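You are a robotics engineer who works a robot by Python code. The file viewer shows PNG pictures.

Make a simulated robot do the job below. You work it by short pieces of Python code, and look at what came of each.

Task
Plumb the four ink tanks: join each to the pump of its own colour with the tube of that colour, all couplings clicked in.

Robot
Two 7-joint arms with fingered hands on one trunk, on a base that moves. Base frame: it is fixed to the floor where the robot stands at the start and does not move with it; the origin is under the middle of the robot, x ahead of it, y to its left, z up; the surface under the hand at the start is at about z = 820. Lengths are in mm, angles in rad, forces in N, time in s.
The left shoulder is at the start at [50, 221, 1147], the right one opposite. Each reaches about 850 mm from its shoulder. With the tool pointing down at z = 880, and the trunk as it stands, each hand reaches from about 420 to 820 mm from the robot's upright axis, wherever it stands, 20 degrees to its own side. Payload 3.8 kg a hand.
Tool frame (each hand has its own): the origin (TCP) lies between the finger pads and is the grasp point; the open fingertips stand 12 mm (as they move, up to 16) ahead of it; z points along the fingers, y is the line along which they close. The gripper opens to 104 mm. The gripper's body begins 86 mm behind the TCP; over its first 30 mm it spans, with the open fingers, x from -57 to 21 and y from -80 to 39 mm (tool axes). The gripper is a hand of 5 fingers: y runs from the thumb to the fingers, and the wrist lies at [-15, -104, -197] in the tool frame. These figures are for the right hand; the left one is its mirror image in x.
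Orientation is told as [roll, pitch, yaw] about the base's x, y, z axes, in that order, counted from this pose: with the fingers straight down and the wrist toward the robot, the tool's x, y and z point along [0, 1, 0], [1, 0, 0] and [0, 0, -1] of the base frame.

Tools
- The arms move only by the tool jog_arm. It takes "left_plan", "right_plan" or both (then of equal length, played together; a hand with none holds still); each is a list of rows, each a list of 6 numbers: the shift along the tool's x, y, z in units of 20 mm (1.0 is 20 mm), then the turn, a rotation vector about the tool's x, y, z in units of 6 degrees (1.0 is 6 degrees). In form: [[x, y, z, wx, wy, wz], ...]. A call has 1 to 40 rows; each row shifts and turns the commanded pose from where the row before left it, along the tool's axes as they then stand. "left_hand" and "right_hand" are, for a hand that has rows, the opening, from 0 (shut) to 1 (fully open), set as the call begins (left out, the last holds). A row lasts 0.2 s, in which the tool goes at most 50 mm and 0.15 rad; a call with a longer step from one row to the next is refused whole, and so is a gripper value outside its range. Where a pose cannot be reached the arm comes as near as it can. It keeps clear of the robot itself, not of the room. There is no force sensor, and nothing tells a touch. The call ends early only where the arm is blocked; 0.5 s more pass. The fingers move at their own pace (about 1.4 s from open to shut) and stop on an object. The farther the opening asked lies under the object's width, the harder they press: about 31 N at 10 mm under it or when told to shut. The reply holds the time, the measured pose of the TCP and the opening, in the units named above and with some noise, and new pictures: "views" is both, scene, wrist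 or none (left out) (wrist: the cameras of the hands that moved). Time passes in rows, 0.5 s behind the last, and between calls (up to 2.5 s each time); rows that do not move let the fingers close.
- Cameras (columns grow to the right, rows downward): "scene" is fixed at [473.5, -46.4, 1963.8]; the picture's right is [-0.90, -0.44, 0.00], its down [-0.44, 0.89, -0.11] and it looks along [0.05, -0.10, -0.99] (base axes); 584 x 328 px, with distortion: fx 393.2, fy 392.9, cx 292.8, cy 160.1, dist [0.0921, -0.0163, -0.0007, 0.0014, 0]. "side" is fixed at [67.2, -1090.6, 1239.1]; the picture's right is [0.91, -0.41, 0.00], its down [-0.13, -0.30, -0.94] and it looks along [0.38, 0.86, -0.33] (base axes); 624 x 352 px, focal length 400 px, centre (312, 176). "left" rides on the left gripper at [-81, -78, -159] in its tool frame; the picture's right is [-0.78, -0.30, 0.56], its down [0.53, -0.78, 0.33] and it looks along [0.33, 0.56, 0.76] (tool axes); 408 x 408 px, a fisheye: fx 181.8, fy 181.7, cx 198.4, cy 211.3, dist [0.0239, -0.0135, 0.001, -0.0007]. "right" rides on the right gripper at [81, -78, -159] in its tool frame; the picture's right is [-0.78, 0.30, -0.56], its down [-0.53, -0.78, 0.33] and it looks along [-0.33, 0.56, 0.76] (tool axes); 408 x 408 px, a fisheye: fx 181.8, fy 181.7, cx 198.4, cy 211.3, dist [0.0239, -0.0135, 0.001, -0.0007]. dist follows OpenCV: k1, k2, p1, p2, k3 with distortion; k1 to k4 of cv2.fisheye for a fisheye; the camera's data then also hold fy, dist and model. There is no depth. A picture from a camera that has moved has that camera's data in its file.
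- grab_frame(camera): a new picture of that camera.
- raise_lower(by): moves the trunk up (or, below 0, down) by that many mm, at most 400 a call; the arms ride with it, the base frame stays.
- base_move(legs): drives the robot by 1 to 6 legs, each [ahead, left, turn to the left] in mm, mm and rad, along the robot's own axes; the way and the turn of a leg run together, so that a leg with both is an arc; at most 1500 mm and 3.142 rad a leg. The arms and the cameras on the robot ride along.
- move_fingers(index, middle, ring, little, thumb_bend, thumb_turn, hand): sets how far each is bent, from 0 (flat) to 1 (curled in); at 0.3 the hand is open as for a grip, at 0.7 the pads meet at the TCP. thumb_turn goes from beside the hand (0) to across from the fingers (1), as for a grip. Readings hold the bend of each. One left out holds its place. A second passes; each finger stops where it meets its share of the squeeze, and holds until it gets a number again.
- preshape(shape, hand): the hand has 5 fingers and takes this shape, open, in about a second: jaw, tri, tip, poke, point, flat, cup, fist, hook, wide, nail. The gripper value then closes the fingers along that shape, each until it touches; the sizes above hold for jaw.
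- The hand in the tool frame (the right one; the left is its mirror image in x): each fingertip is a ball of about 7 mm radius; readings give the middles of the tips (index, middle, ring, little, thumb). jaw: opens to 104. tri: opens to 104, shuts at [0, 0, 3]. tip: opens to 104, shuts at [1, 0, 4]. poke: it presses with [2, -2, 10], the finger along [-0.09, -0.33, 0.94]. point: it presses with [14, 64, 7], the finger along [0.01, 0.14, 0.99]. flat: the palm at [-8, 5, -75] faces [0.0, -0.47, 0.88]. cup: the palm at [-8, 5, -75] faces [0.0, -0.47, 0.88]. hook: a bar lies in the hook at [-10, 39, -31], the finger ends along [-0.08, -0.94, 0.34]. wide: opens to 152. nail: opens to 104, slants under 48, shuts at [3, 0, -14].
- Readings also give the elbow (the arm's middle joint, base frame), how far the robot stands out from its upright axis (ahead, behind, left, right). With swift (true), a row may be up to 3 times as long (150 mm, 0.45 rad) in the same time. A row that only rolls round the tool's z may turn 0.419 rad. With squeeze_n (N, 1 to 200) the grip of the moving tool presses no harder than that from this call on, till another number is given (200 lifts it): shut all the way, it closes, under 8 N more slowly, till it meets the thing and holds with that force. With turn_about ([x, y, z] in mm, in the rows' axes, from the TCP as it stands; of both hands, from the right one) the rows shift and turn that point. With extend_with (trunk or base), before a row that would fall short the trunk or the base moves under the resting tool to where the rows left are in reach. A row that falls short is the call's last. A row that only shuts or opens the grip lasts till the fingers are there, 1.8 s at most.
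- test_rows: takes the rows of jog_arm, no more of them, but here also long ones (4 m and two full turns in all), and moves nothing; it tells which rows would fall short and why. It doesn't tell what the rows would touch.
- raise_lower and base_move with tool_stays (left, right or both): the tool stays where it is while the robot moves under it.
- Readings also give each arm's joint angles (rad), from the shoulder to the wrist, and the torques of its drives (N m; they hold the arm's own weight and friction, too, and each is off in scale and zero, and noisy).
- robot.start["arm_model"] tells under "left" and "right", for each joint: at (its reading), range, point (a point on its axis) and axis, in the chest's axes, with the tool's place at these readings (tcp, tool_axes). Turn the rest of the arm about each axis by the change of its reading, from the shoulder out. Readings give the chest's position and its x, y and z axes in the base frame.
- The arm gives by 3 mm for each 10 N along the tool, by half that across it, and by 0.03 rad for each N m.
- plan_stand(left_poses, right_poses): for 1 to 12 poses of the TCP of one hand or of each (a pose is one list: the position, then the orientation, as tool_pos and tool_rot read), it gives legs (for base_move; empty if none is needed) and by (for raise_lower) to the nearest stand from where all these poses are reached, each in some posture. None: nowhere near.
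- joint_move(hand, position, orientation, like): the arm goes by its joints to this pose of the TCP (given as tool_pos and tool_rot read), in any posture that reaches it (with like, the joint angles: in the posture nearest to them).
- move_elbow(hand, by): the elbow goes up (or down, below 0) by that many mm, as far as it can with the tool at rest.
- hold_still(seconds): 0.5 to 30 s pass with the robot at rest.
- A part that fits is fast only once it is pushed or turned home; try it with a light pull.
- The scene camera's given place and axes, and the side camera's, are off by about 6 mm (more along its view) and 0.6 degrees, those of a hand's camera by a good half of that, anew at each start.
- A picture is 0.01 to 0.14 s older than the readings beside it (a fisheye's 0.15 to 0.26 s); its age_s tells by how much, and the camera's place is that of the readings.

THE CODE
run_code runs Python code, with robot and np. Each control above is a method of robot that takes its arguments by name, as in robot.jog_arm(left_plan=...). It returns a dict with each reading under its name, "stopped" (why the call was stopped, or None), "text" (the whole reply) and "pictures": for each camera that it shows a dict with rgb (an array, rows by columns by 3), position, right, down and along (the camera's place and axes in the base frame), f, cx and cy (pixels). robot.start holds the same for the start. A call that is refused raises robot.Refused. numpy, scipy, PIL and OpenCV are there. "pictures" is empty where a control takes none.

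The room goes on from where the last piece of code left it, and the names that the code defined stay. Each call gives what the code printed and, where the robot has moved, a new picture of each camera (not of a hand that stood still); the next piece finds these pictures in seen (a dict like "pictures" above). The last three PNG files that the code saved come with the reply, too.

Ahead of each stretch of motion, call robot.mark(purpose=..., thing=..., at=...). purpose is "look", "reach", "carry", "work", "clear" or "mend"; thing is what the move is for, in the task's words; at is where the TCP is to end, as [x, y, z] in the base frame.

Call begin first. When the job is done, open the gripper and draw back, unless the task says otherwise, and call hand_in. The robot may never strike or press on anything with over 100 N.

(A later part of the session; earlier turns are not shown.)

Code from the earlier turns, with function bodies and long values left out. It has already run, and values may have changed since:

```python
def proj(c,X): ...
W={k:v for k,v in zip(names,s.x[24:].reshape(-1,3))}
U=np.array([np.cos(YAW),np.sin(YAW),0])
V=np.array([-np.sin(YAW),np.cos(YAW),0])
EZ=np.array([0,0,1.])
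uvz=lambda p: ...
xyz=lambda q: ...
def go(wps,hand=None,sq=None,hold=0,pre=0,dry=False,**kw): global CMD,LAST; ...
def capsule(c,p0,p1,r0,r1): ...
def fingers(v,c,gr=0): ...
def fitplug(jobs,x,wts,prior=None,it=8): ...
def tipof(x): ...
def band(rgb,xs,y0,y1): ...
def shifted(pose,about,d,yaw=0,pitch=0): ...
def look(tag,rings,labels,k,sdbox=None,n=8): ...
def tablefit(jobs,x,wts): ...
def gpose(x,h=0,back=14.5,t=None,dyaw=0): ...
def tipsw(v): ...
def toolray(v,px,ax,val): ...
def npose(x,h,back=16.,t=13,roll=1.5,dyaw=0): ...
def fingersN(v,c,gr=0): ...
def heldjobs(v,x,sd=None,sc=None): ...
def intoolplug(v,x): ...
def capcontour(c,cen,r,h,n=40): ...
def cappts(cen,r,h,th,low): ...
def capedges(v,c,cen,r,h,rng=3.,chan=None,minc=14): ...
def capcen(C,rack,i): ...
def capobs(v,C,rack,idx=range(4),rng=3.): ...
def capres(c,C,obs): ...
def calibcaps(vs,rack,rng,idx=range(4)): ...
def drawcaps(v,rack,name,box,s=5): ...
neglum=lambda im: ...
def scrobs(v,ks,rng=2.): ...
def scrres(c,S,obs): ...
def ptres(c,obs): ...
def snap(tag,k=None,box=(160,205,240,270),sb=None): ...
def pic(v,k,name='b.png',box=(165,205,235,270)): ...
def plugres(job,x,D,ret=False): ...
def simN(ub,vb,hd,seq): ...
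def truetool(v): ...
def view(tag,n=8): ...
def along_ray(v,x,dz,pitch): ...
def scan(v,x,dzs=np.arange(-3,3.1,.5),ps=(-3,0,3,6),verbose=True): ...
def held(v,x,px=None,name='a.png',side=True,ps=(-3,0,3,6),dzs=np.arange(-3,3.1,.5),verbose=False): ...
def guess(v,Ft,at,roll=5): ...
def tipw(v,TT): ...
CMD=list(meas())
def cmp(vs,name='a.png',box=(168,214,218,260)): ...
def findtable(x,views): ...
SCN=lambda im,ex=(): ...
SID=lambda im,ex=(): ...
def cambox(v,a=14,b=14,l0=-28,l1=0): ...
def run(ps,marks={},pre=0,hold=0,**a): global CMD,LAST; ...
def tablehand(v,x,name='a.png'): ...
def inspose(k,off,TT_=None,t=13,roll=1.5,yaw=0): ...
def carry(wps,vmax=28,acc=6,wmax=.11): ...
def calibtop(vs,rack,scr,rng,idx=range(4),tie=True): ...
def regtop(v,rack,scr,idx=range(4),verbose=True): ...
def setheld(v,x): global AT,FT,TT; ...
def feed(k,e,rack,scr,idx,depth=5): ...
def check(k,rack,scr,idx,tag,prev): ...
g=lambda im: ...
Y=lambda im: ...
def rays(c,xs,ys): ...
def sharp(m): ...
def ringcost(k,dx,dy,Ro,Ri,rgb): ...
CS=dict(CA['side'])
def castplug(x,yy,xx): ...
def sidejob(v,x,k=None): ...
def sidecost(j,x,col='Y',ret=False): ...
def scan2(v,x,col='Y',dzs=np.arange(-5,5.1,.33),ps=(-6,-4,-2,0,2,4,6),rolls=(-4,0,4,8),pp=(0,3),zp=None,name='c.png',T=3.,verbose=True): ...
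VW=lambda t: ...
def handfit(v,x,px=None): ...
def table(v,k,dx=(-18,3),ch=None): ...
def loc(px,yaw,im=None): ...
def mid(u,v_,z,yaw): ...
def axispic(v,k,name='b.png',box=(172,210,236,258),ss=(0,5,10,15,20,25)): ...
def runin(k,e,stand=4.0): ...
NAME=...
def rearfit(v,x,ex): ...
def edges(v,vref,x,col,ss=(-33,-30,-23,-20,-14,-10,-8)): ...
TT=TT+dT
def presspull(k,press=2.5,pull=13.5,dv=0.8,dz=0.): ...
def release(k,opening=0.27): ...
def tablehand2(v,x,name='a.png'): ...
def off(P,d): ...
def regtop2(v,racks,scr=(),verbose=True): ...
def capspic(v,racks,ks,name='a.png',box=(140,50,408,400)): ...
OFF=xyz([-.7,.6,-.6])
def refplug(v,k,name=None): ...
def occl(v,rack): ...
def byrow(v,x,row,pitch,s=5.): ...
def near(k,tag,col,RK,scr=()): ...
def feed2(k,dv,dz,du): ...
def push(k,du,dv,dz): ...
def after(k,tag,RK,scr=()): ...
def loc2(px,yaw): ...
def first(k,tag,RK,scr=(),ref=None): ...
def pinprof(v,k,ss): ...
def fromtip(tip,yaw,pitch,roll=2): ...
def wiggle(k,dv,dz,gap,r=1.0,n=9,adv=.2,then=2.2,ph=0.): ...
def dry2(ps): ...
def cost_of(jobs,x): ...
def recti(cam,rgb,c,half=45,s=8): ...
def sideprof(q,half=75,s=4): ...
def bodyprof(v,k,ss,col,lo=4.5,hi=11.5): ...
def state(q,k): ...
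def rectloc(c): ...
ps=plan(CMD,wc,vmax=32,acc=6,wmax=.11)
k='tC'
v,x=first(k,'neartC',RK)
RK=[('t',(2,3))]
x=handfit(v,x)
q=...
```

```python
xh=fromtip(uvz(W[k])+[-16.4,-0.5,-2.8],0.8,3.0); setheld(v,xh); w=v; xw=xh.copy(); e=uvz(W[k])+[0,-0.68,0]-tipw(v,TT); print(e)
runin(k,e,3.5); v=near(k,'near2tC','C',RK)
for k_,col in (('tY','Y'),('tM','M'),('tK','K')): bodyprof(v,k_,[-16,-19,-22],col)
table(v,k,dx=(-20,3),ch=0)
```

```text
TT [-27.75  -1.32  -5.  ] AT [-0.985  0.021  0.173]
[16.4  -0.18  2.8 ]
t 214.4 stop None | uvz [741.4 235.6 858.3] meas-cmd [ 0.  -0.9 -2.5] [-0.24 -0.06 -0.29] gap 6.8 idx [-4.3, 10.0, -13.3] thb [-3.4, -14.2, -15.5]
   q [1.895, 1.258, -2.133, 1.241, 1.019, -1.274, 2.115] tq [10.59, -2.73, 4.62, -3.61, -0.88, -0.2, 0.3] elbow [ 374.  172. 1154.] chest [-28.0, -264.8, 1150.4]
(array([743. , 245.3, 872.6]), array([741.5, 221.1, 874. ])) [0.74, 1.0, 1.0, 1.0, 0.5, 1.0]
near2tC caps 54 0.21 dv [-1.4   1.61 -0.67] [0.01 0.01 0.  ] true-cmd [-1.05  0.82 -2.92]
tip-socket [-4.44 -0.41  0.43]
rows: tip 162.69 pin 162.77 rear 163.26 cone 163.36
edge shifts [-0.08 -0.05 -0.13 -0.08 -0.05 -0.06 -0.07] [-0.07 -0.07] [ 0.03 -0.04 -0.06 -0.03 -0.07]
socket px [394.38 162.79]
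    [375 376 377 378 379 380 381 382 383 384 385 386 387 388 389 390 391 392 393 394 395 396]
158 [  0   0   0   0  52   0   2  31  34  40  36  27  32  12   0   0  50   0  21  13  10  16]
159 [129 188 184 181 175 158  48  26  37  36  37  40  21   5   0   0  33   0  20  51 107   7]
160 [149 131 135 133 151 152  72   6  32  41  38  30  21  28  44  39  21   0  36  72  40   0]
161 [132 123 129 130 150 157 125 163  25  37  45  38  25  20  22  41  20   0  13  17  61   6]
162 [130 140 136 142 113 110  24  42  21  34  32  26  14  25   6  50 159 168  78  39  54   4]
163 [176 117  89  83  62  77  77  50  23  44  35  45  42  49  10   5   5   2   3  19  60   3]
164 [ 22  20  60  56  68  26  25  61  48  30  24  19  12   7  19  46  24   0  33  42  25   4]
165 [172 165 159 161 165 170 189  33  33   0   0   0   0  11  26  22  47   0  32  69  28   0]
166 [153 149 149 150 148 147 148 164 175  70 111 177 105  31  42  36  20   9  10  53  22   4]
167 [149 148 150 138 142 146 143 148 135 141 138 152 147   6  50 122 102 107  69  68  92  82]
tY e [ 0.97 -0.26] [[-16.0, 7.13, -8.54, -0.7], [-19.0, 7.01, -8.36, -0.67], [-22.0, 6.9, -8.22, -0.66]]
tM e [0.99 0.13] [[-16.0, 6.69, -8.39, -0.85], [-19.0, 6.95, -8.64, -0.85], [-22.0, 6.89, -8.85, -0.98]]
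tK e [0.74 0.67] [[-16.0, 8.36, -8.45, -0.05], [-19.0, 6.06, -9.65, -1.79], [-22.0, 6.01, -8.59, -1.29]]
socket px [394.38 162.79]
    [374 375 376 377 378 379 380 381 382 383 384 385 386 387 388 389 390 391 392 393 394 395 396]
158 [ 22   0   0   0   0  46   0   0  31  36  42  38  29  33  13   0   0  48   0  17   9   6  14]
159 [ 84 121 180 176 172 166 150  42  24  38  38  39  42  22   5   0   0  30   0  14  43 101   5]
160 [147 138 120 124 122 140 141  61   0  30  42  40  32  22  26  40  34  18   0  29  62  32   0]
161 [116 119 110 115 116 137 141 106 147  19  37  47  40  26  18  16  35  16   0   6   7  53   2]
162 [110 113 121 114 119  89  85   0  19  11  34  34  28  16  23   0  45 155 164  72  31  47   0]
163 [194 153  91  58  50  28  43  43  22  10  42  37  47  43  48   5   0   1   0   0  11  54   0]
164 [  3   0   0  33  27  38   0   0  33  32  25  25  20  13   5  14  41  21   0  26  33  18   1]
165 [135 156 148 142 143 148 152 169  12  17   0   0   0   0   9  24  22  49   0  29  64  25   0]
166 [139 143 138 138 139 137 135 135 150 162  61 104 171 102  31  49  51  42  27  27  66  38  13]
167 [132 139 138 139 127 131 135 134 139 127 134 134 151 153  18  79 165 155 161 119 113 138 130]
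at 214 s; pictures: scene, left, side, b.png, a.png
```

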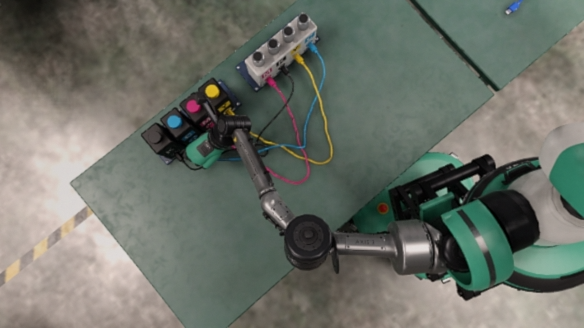

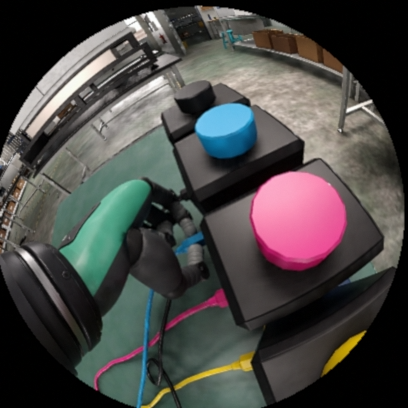

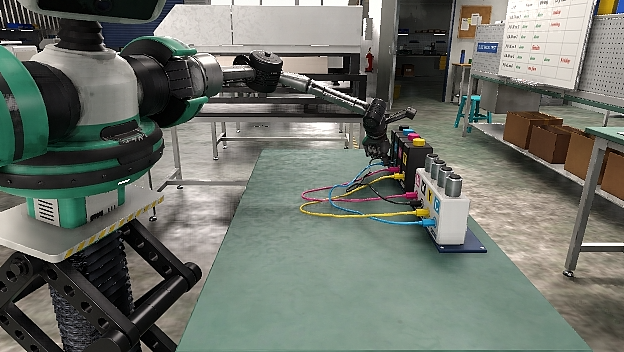

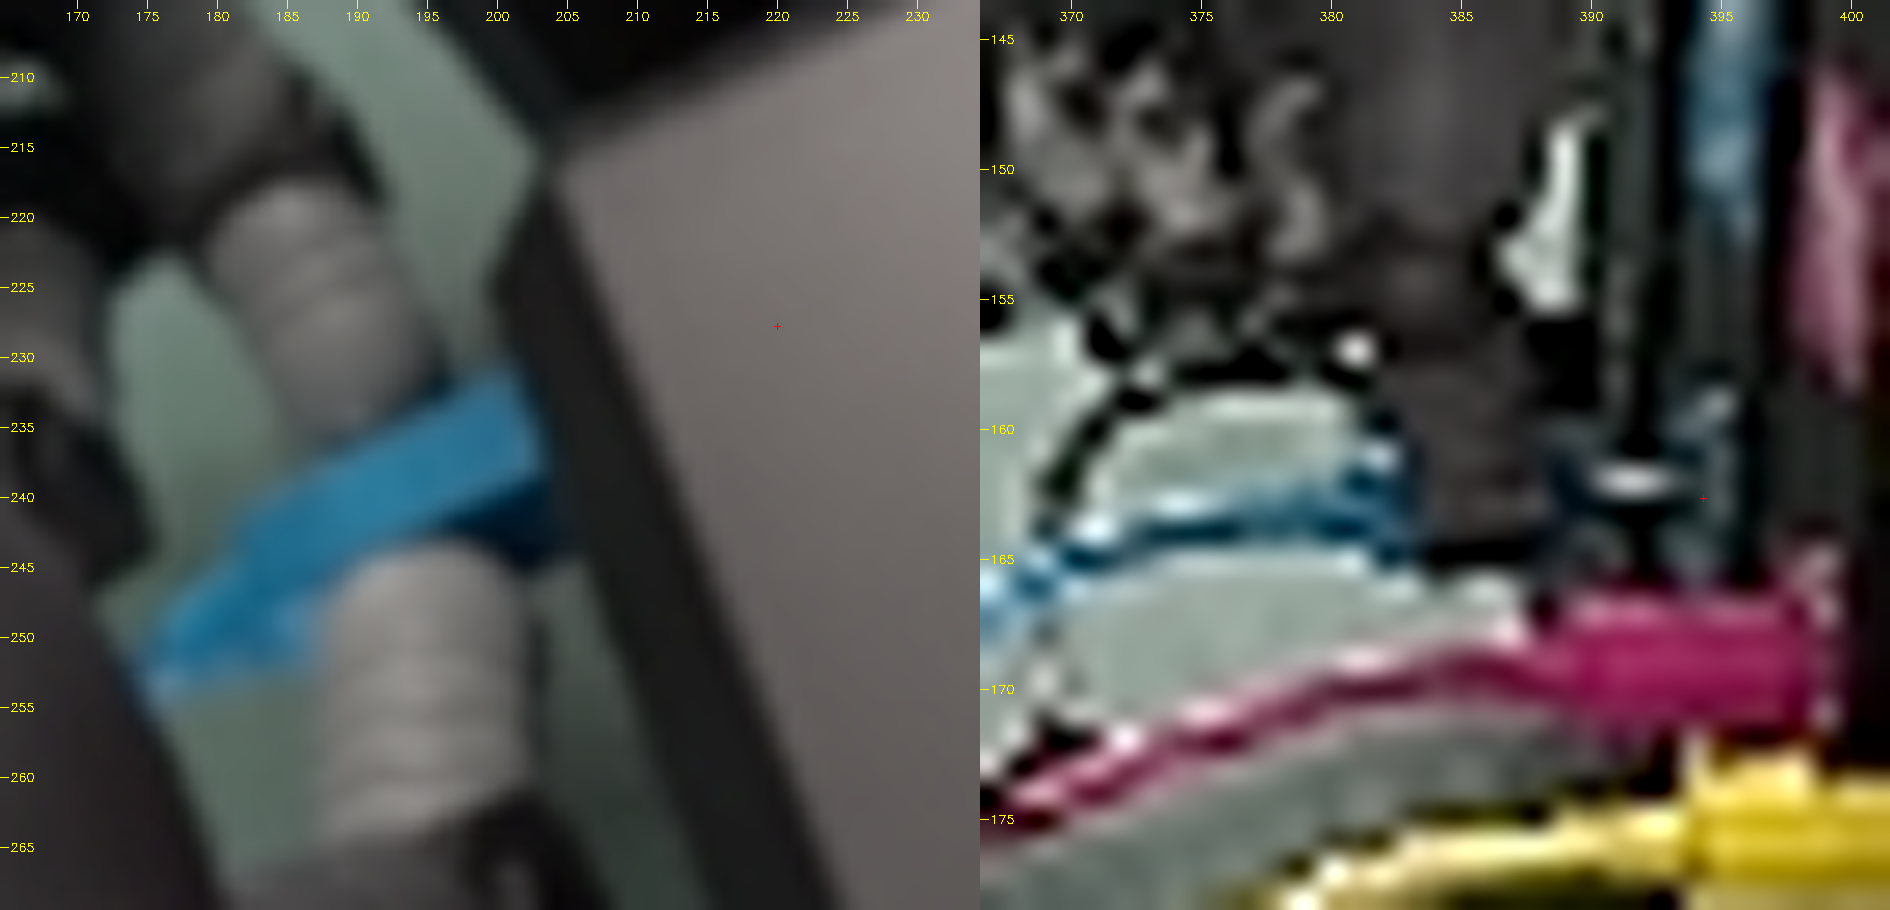

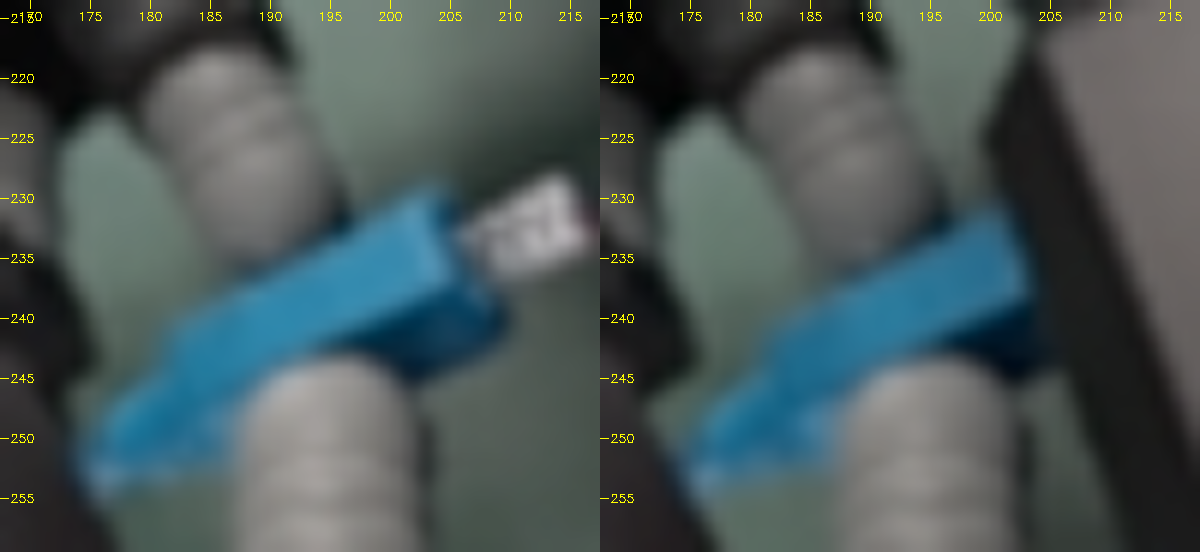

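```python
wiggle(k,-0.2,-0.15,3.8,n=8,then=2.6); v=near(k,'fedtC','C',RK); state(VW('near2tC'),k); state(v,k)
for k_,col in (('tY','Y'),('tM','M')): bodyprof(v,k_,[-19,-22],col)
```

```text
t 217.3 stop None | uvz [749.  237.6 856.8] meas-cmd [-0.4  1.3 -3.8] [-0.24  0.05 -0.17] gap 6.7 idx [-4.3, 10.0, -13.3] thb [-1.8, -14.0, -14.9]
   q [1.874, 1.227, -2.124, 1.19, 1.038, -1.258, 2.101] tq [11.34, -3.53, 5.77, -2.65, -0.72, 0.47, 0.16] elbow [ 380.  166. 1150.] chest [-28.4, -264.4, 1150.4]
(array([750.2, 247.1, 871.2]), array([747.3, 223.1, 871.7])) [0.74, 1.0, 1.0, 1.0, 0.5, 1.0]
fedtC caps 55 0.22 dv [-2.33  0.96 -0.59] [0.01 0.01 0.01] true-cmd [-2.84  2.13 -4.13]
tip-socket [ 1.79  0.74 -0.96]
rows: tip 163.01 pin 163.09 rear 163.57 cone 163.67
edge shifts [-0.12 -0.01 -0.42 -0.32  1.52 -3.24 -0.15] [-0.79 -0.57] [-0.42 -0.09  4.28  2.3   2.76]
socket px [394.38 162.79]
    [375 376 377 378 379 380 381 382 383 384 385 386 387 388 389 390 391 392 393 394 395 396]
158 [  0   0   0   0  64   0   0   0  27  44  39  37  41  35  44   0  44   0  10   7   2   8]
159 [130 191 185 185 182 156 166 102   0  36  44  44  39  41  37  15  32   0   5  43 106   2]
160 [155 149 149 151 139 142 154 175  94  12  41  47  46  40  38  31   3   0  25  62  29   0]
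161 [133 138 139 143 132 136 150 156 185 113  33  37  42  41  40  31  41   0  15   8  48   2]
162 [135 132 134 143 146 148 173 161 105  51  35  40  43  40  25  39  22   6   1   3  62   2]
163 [159 160 201 107  97 101  33  47  47  54  21  28  32  41  43  44  18 142  19  17  65   2]
164 [ 59  84  84  83  80  78  74  85  86  35  37  40  30  28  24  19  29   0  17  34  22   2]
165 [108 120 142 157 159 168 170 156 145   7   8   8   5  16  16  16  19   0  25  63  21   0]
166 [161 152 151 151 153 148 147 148 141 145 116  32  46  19  45 114  63   5   8  57  18   4]
167 [148 144 145 142 143 146 147 142 132 127 142 152 148   4  69 117  90  91  58  66  81  77]
cmd [-29.3   0.5  -7.7] true [-30.3   1.3 -10.7] idx [ -4.3  10.  -13.3] thb [ -3.4 -14.2 -15.5] | idx u -29.1 thb u -30.6
cmd [-21.3   0.3  -7.9] true [-24.1   2.4 -12. ] idx [ -4.3  10.  -13.3] thb [ -1.8 -14.  -14.9] | idx u -22.9 thb u -25.8
tY e [ 0.96 -0.26] [[-19.0, 7.86, -8.38, -0.26], [-22.0, 7.39, -9.4, -1.0]]
tM e [0.99 0.12] [[-19.0, 6.79, -11.38, -2.3], [-22.0, 9.3, -6.41, 1.45]]
at 217 s; pictures: scene, left, side, b.png, a.png
```

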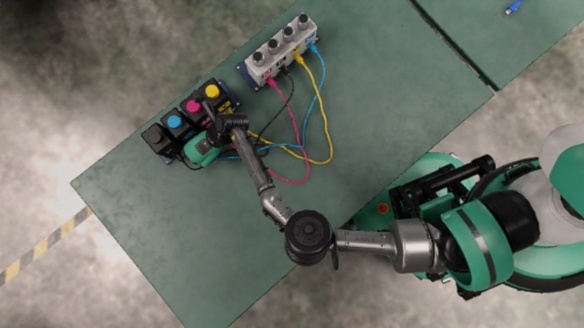

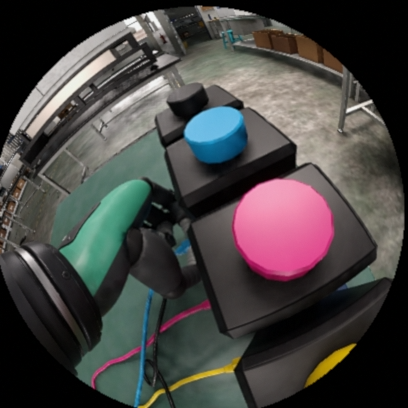

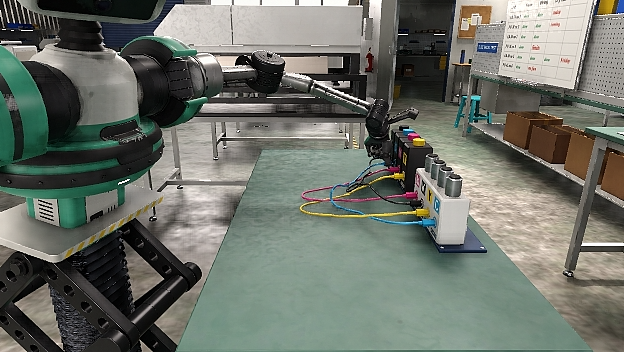

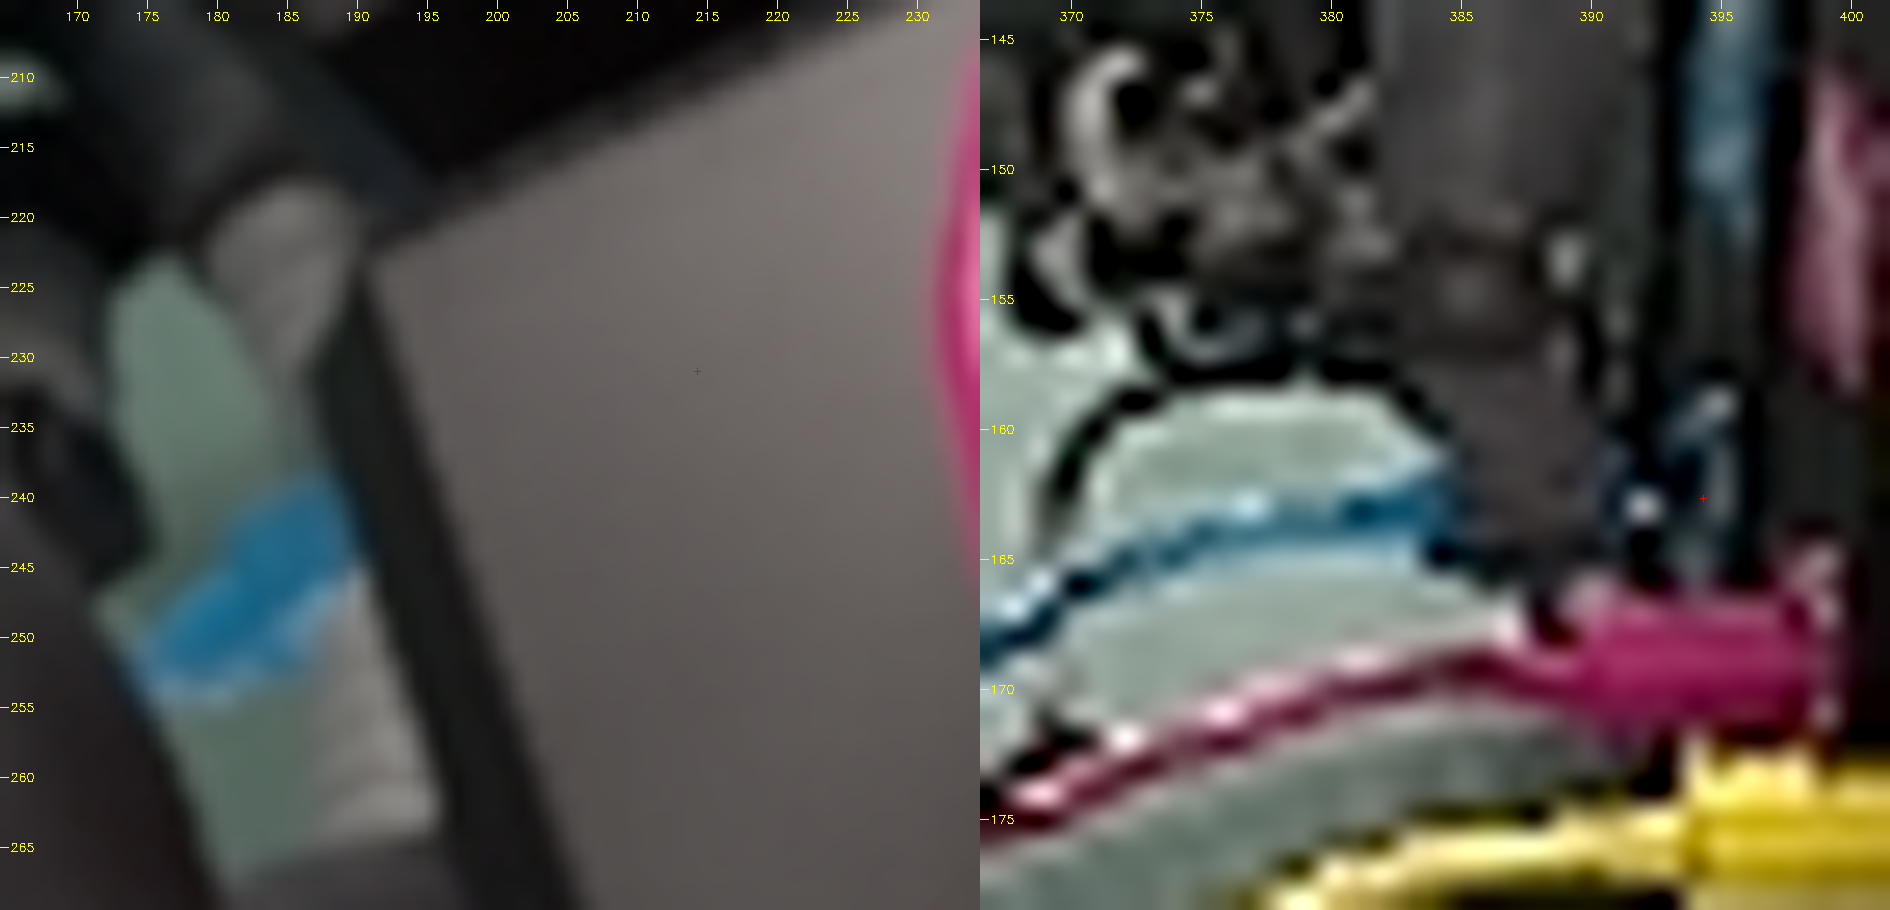

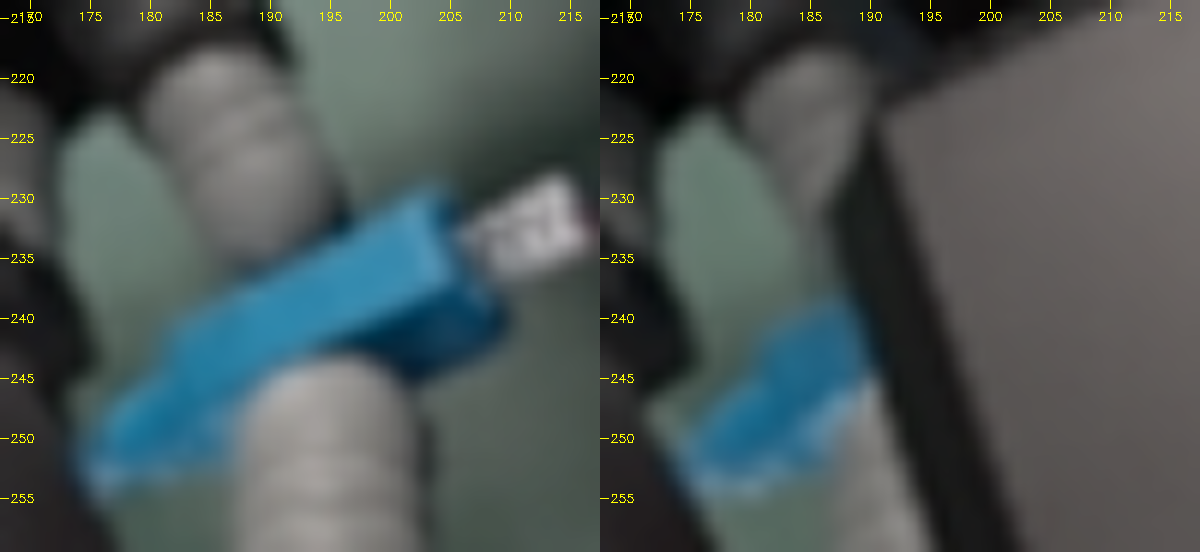

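```python
P1=(CMD[0]+xyz([0.8,-1.0,1.2]),CMD[1]); P2=(CMD[0]+xyz([5.5,-1.4,1.5]),CMD[1])
robot.mark(purpose='work',thing=NAME[k],at=P2[0].tolist()); go([P1,P2],vmax=2.2,acc=2.5,hold=1,hand=0.0,sq=25)
v=after(k,'tCp1',RK); state(v,k); cmp([VW('fedtC'),v])
```

```text
t 218.4 stop None | uvz [751.  237.4 857.8] meas-cmd [-3.9  2.5 -4.3] [-0.13  0.34  0.18] gap 6.5 idx [-4.3, 10.0, -13.3] thb [-1.7, -12.3, -14.9]
   q [1.868, 1.208, -2.121, 1.164, 1.051, -1.262, 2.094] tq [13.02, -6.0, 7.04, -2.84, -0.87, 1.31, 0.4] elbow [ 381.  161. 1147.] chest [-28.2, -263.3, 1151.6]
(array([752. , 246.2, 872.2]), array([749.2, 223.8, 872.6])) [0.74, 1.0, 1.0, 1.0, 0.5, 1.0]
tCp1 caps 57 0.22 dv [-0.69  1.67 -0.57] [0.01 0.   0.  ] true-cmd [-4.84  3.35 -4.64]
tip-socket (no slip) [ 5.35  0.71 -0.1 ] flush rear col 386.07
socket px [394.38 162.79]
    [375 376 377 378 379 380 381 382 383 384 385 386 387 388 389 390 391 392 393 394 395 396]
158 [  0   0   0   0  42   0   0   0   0  31  42  37  36  39  30  25  42   0   8   6   4   7]
159 [124 184 181 178 174 146 154  86   0  23  32  33  34  31  31  22  24   0   4  39  87   1]
160 [147 130 131 149 144 143 142 139 134  35  14  29  37  34  27  15  23   0  20  55  27   0]
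161 [130 119 125 144 136 140 145 148 149 138 142  19  31  37  36  19  15   2  14   9  24   4]
162 [133 139 131 139 154 156 161  84  63  27  71  16  28  26  19  10  42  11   3   3  49   2]
163 [137 116  83  65  60  58  58  66  78  68  75  42  28  21  37  40  43   4  41   2  49   1]
164 [ 33  22  56  96  87 122 128  56  71  30  53  27  31  19  18  10   7  33  14  22  13   2]
165 [144 159 156 154 153 155 153 160 169 127  18  14   0   0   0   0  25  16  21  59  19   0]
166 [150 147 148 147 145 143 140 141 129 137 157 172  38  21  61  47  25   7   8  54  16   4]
167 [139 145 146 140 141 145 148 144 127 127 125 150 147   3  64 109  98  98  85  69  72  72]
cmd [-15.8  -1.1  -6.4] true [-20.6   2.2 -11. ] idx [ -4.3  10.  -13.3] thb [ -1.7 -12.3 -14.9] | idx u -19.4 thb u -22.2
at 218 s; pictures: scene, side, b.png, a.png
```

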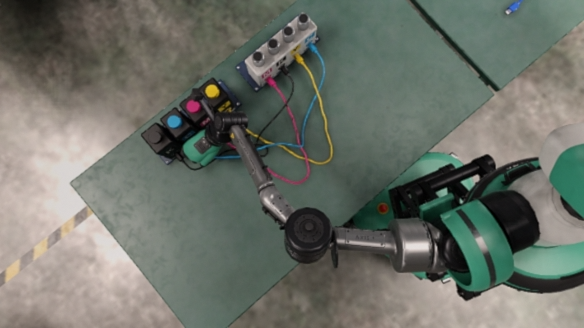

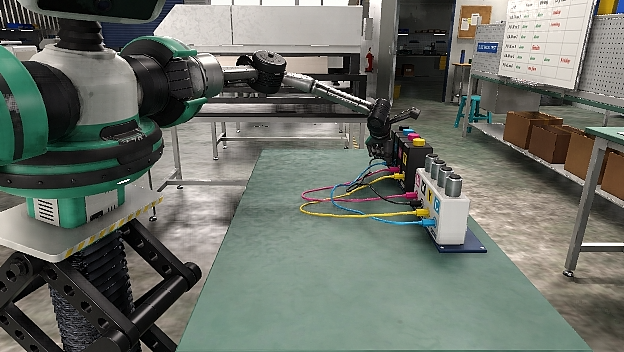

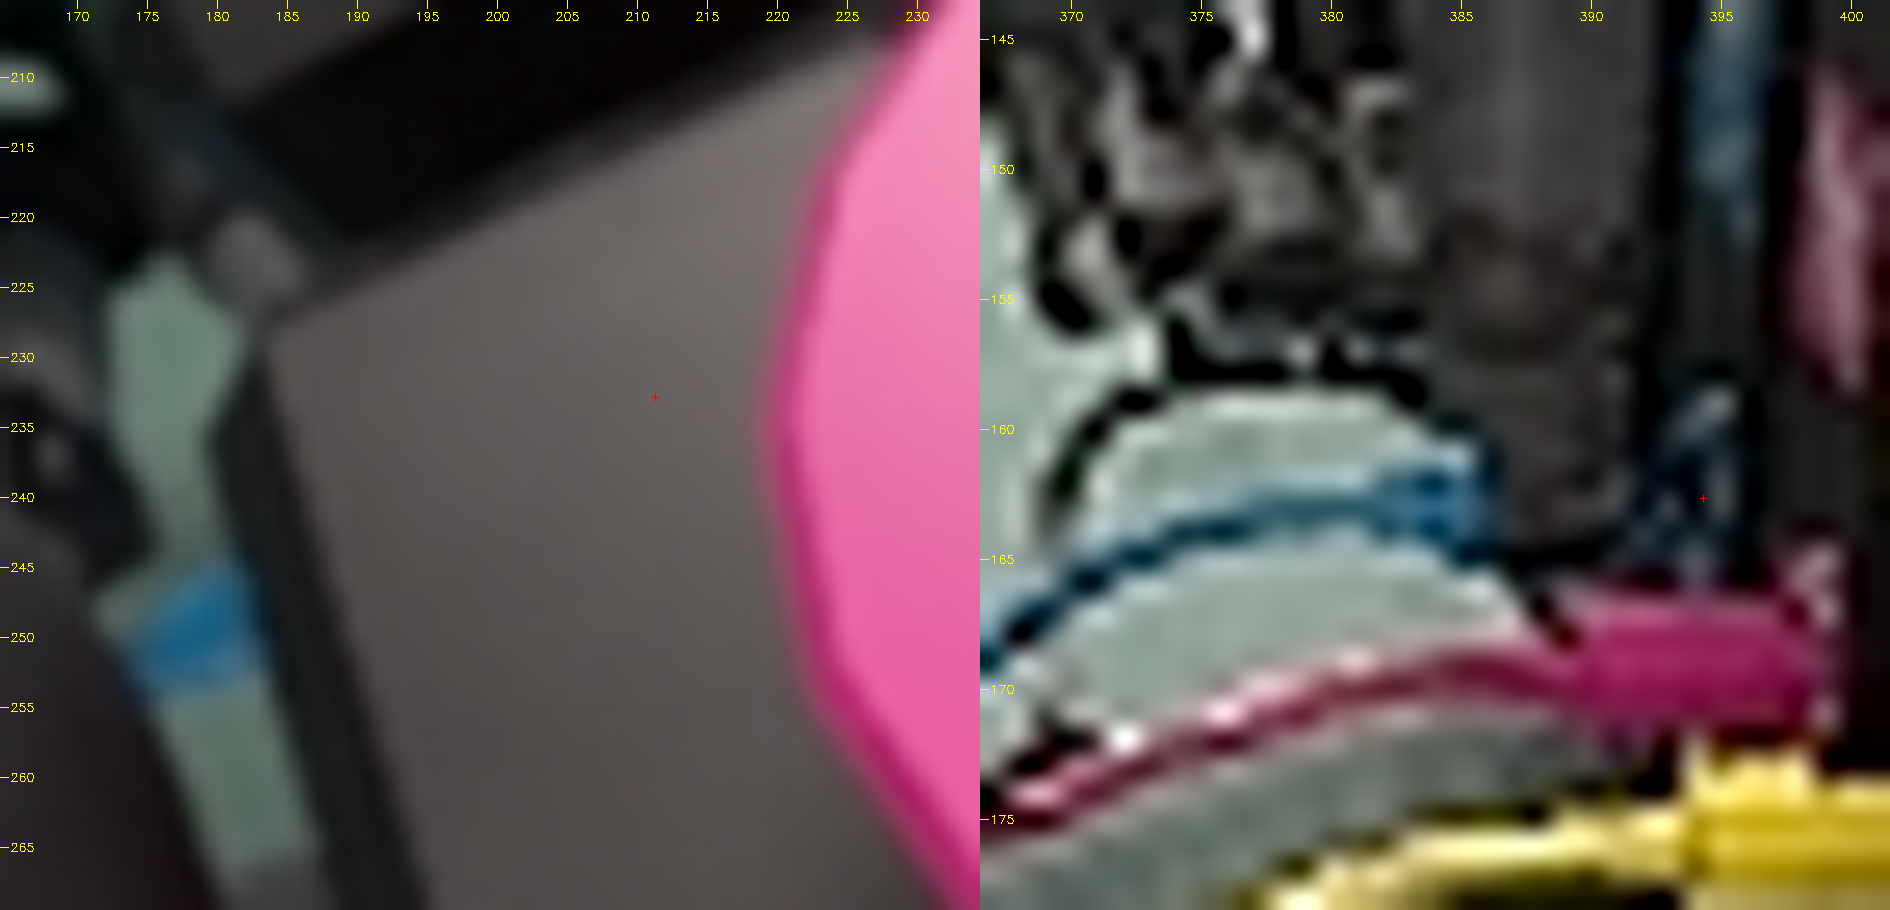

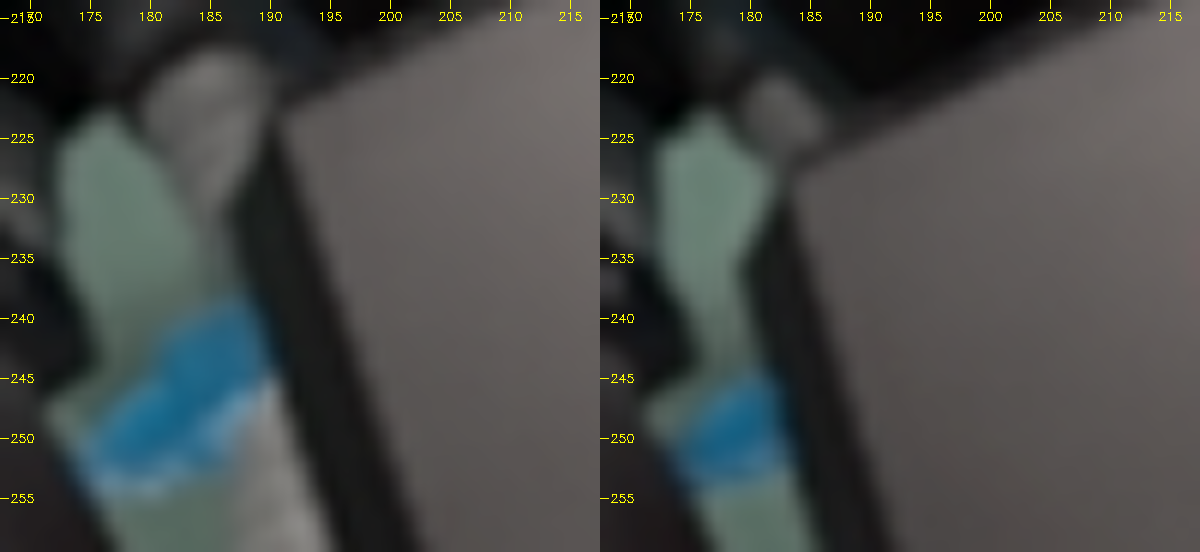

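```python
push(k,11.5,-.9,0.3); v=after(k,'intC',RK); state(v,k)
```

```text
t 220.1 stop None | uvz [759.2 238.4 858.9] meas-cmd [-7.2  4.4 -3.5] [-0.13  0.34  0.24] gap 6.5 idx [-4.3, 10.0, -13.3] thb [-1.0, -13.2, -15.2]
   q [1.841, 1.169, -2.108, 1.1, 1.072, -1.246, 2.073] tq [16.69, -7.68, 8.99, -2.45, -1.57, 3.06, 0.62] elbow [ 395.  155. 1148.] chest [-29.9, -262.7, 1152.1]
(array([760.4, 247.9, 873.2]), array([756.8, 224.7, 873.7])) [0.74, 1.0, 1.0, 1.0, 0.5, 1.0]
intC caps 53 0.18 dv [-1.18  0.9  -1.12] [-0.    0.01  0.01] true-cmd [-8.49  5.2  -4.53]
tip-socket (no slip) [13.2   1.7   0.32] flush rear col 386.07
socket px [394.38 162.79]
    [375 376 377 378 379 380 381 382 383 384 385 386 387 388 389 390 391 392 393 394 395 396]
158 [  0   0   0   0  54   0   0   0   0   1   0   9  26  32  32  29  24  19  10   0   3   7]
159 [132 195 186 186 182 153 161  96   0   0   0   0   5  30  33  28  33  16   4  34  58   1]
160 [157 140 152 150 149 149 149 154 145 114 163 200  53  19  29  30  26  13  19  35  21   1]
161 [134 128 144 147 142 145 147 154 153 160 183  83  71  17  44  51  30  19   0   0  19   2]
162 [138 144 144 156 201 177 138 114 108  35  53  40  68  15  19  23  21   7  43   0  42   1]
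163 [158 117  77  59  44  38  39  41  42  70  71  61  72  30  50  35  31  37  43   0  40   1]
164 [ 41  17  96 122 150 172 171 174 173 145 160  44  18  28  23  20  16  12   8  19  12   1]
165 [146 162 158 152 151 149 151 150 149 150 153 143  62  20   0   0   2   0   8  40  22   0]
166 [153 150 150 152 149 146 146 146 133 133 135 153  89  27  42  55  34  13  27  66  14   4]
167 [140 145 146 146 146 147 148 148 135 133 136 142 144   8  63  61  56  54  48  41  72  70]
cmd [-4.3 -2.  -6.1] true [-12.8   3.2 -10.6] idx [ -4.3  10.  -13.3] thb [ -1.  -13.2 -15.2] | idx u -11.6 thb u -15.1
at 220 s; pictures: scene, left, side, b.png
```

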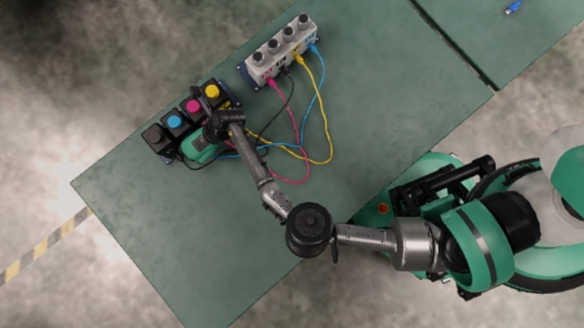

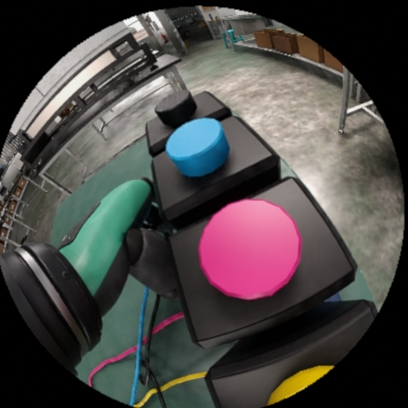

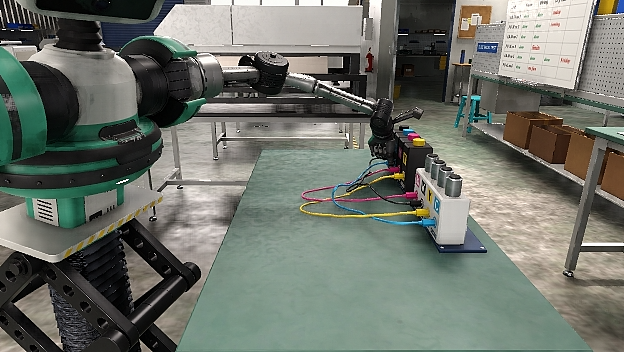

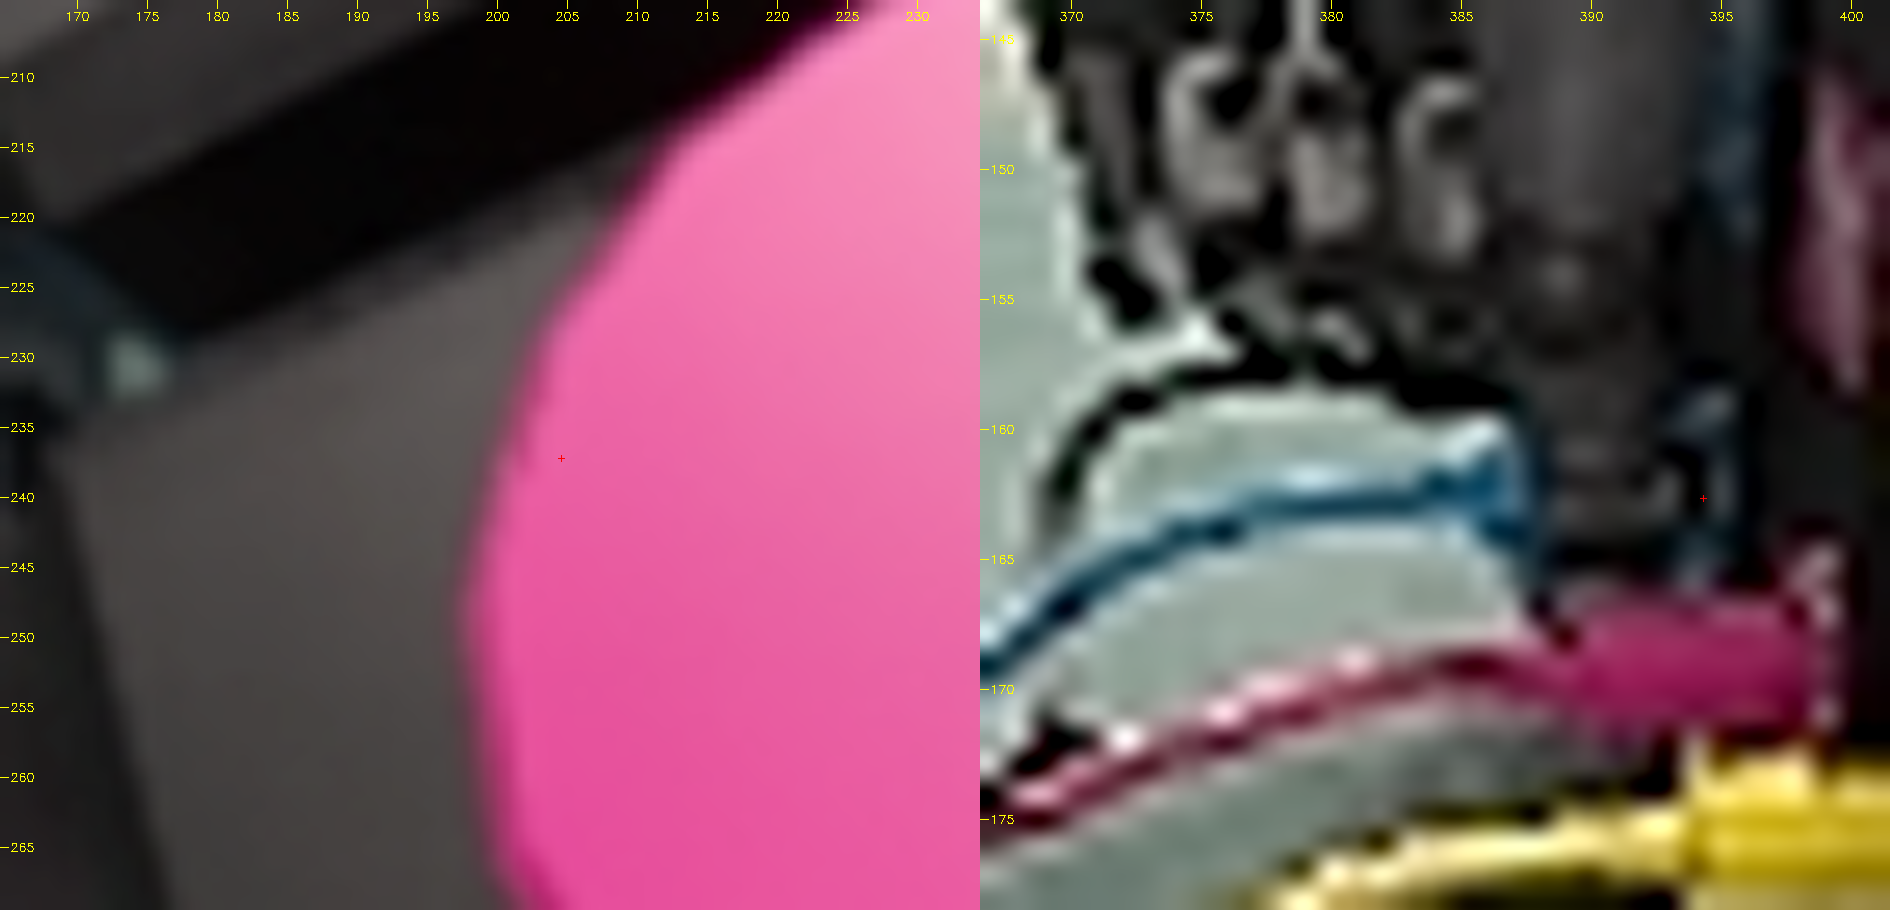

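```python
presspull(k,press=0,pull=15,dv=3.0,dz=-1.8); v=after(k,'pulltC',RK); state(v,k)
```

```text
t 221.4 stop None | uvz [756.7 236.9 857.6] meas-cmd [ 5.3 -0.1 -3. ] [-0.3  -0.01 -0.17] gap 6.3 idx [-4.3, 10.0, -13.3] thb [-2.7, -12.5, -13.9]
   q [1.855, 1.21, -2.103, 1.159, 1.044, -1.257, 2.089] tq [8.82, -2.07, 3.79, -1.36, 0.64, -1.27, -0.17] elbow [ 384.  162. 1149.] chest [-25.9, -265.2, 1150.3]
(array([757.3, 246.8, 871.9]), array([755.5, 224.4, 871.6])) [0.74, 1.0, 1.0, 1.0, 0.5, 1.0]
pulltC caps 57 0.21 dv [-0.41  0.92 -0.77] [ 0.   -0.   -0.01] true-cmd [ 4.29  1.12 -3.65]
tip-socket (no slip) [10.91  0.46 -0.45] flush rear col 386.07
socket px [394.38 162.79]
    [375 376 377 378 379 380 381 382 383 384 385 386 387 388 389 390 391 392 393 394 395 396]
158 [  0   0   0   0  54   0   0   0   0   1   4  51  30  32  30  38  26  12   2   1   3   6]
159 [124 187 183 181 174 153 162  95   0   0   0  12  30  36  38  32  40  12   5  32  58   0]
160 [150 149 145 145 145 130 132 144 144 102 160   0  50  42  46  42  35  20  11  41  17   0]
161 [131 127 139 139 138 125 129 129 123 152 166  53   9  38  39  28  44  18  10   0  23   1]
162 [133 126 138 135 142 145 146 149 148 127 126  68  36  35  31  32  28  10  20   0  37   2]
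163 [158 165 167 155 119  94  55  66  34  79  74  66  36  42  33  34  35  52  45   0  37   1]
164 [114  65  18  41  36  31  28  72  70  25  34  35  38  40  45  28  24  15  13  13  14   1]
165 [ 34  16  96 118 143 170 170 167 166 171 172 103  36  36  12   7  10   7  13  29  20   0]
166 [113 171 163 154 147 146 142 137 130 130 129 151  86  36  18  11  11  10  24  50  11   5]
167 [148 147 144 131 136 143 144 140 128 128 129 147 143   6  63  67  72  64  56  51  82  74]
cmd [-19.3   1.   -7.9] true [-15.    2.1 -11.5] idx [ -4.3  10.  -13.3] thb [ -2.7 -12.5 -13.9] | idx u -13.8 thb u -15.6
at 221 s; pictures: scene, right, left, side, b.png
```

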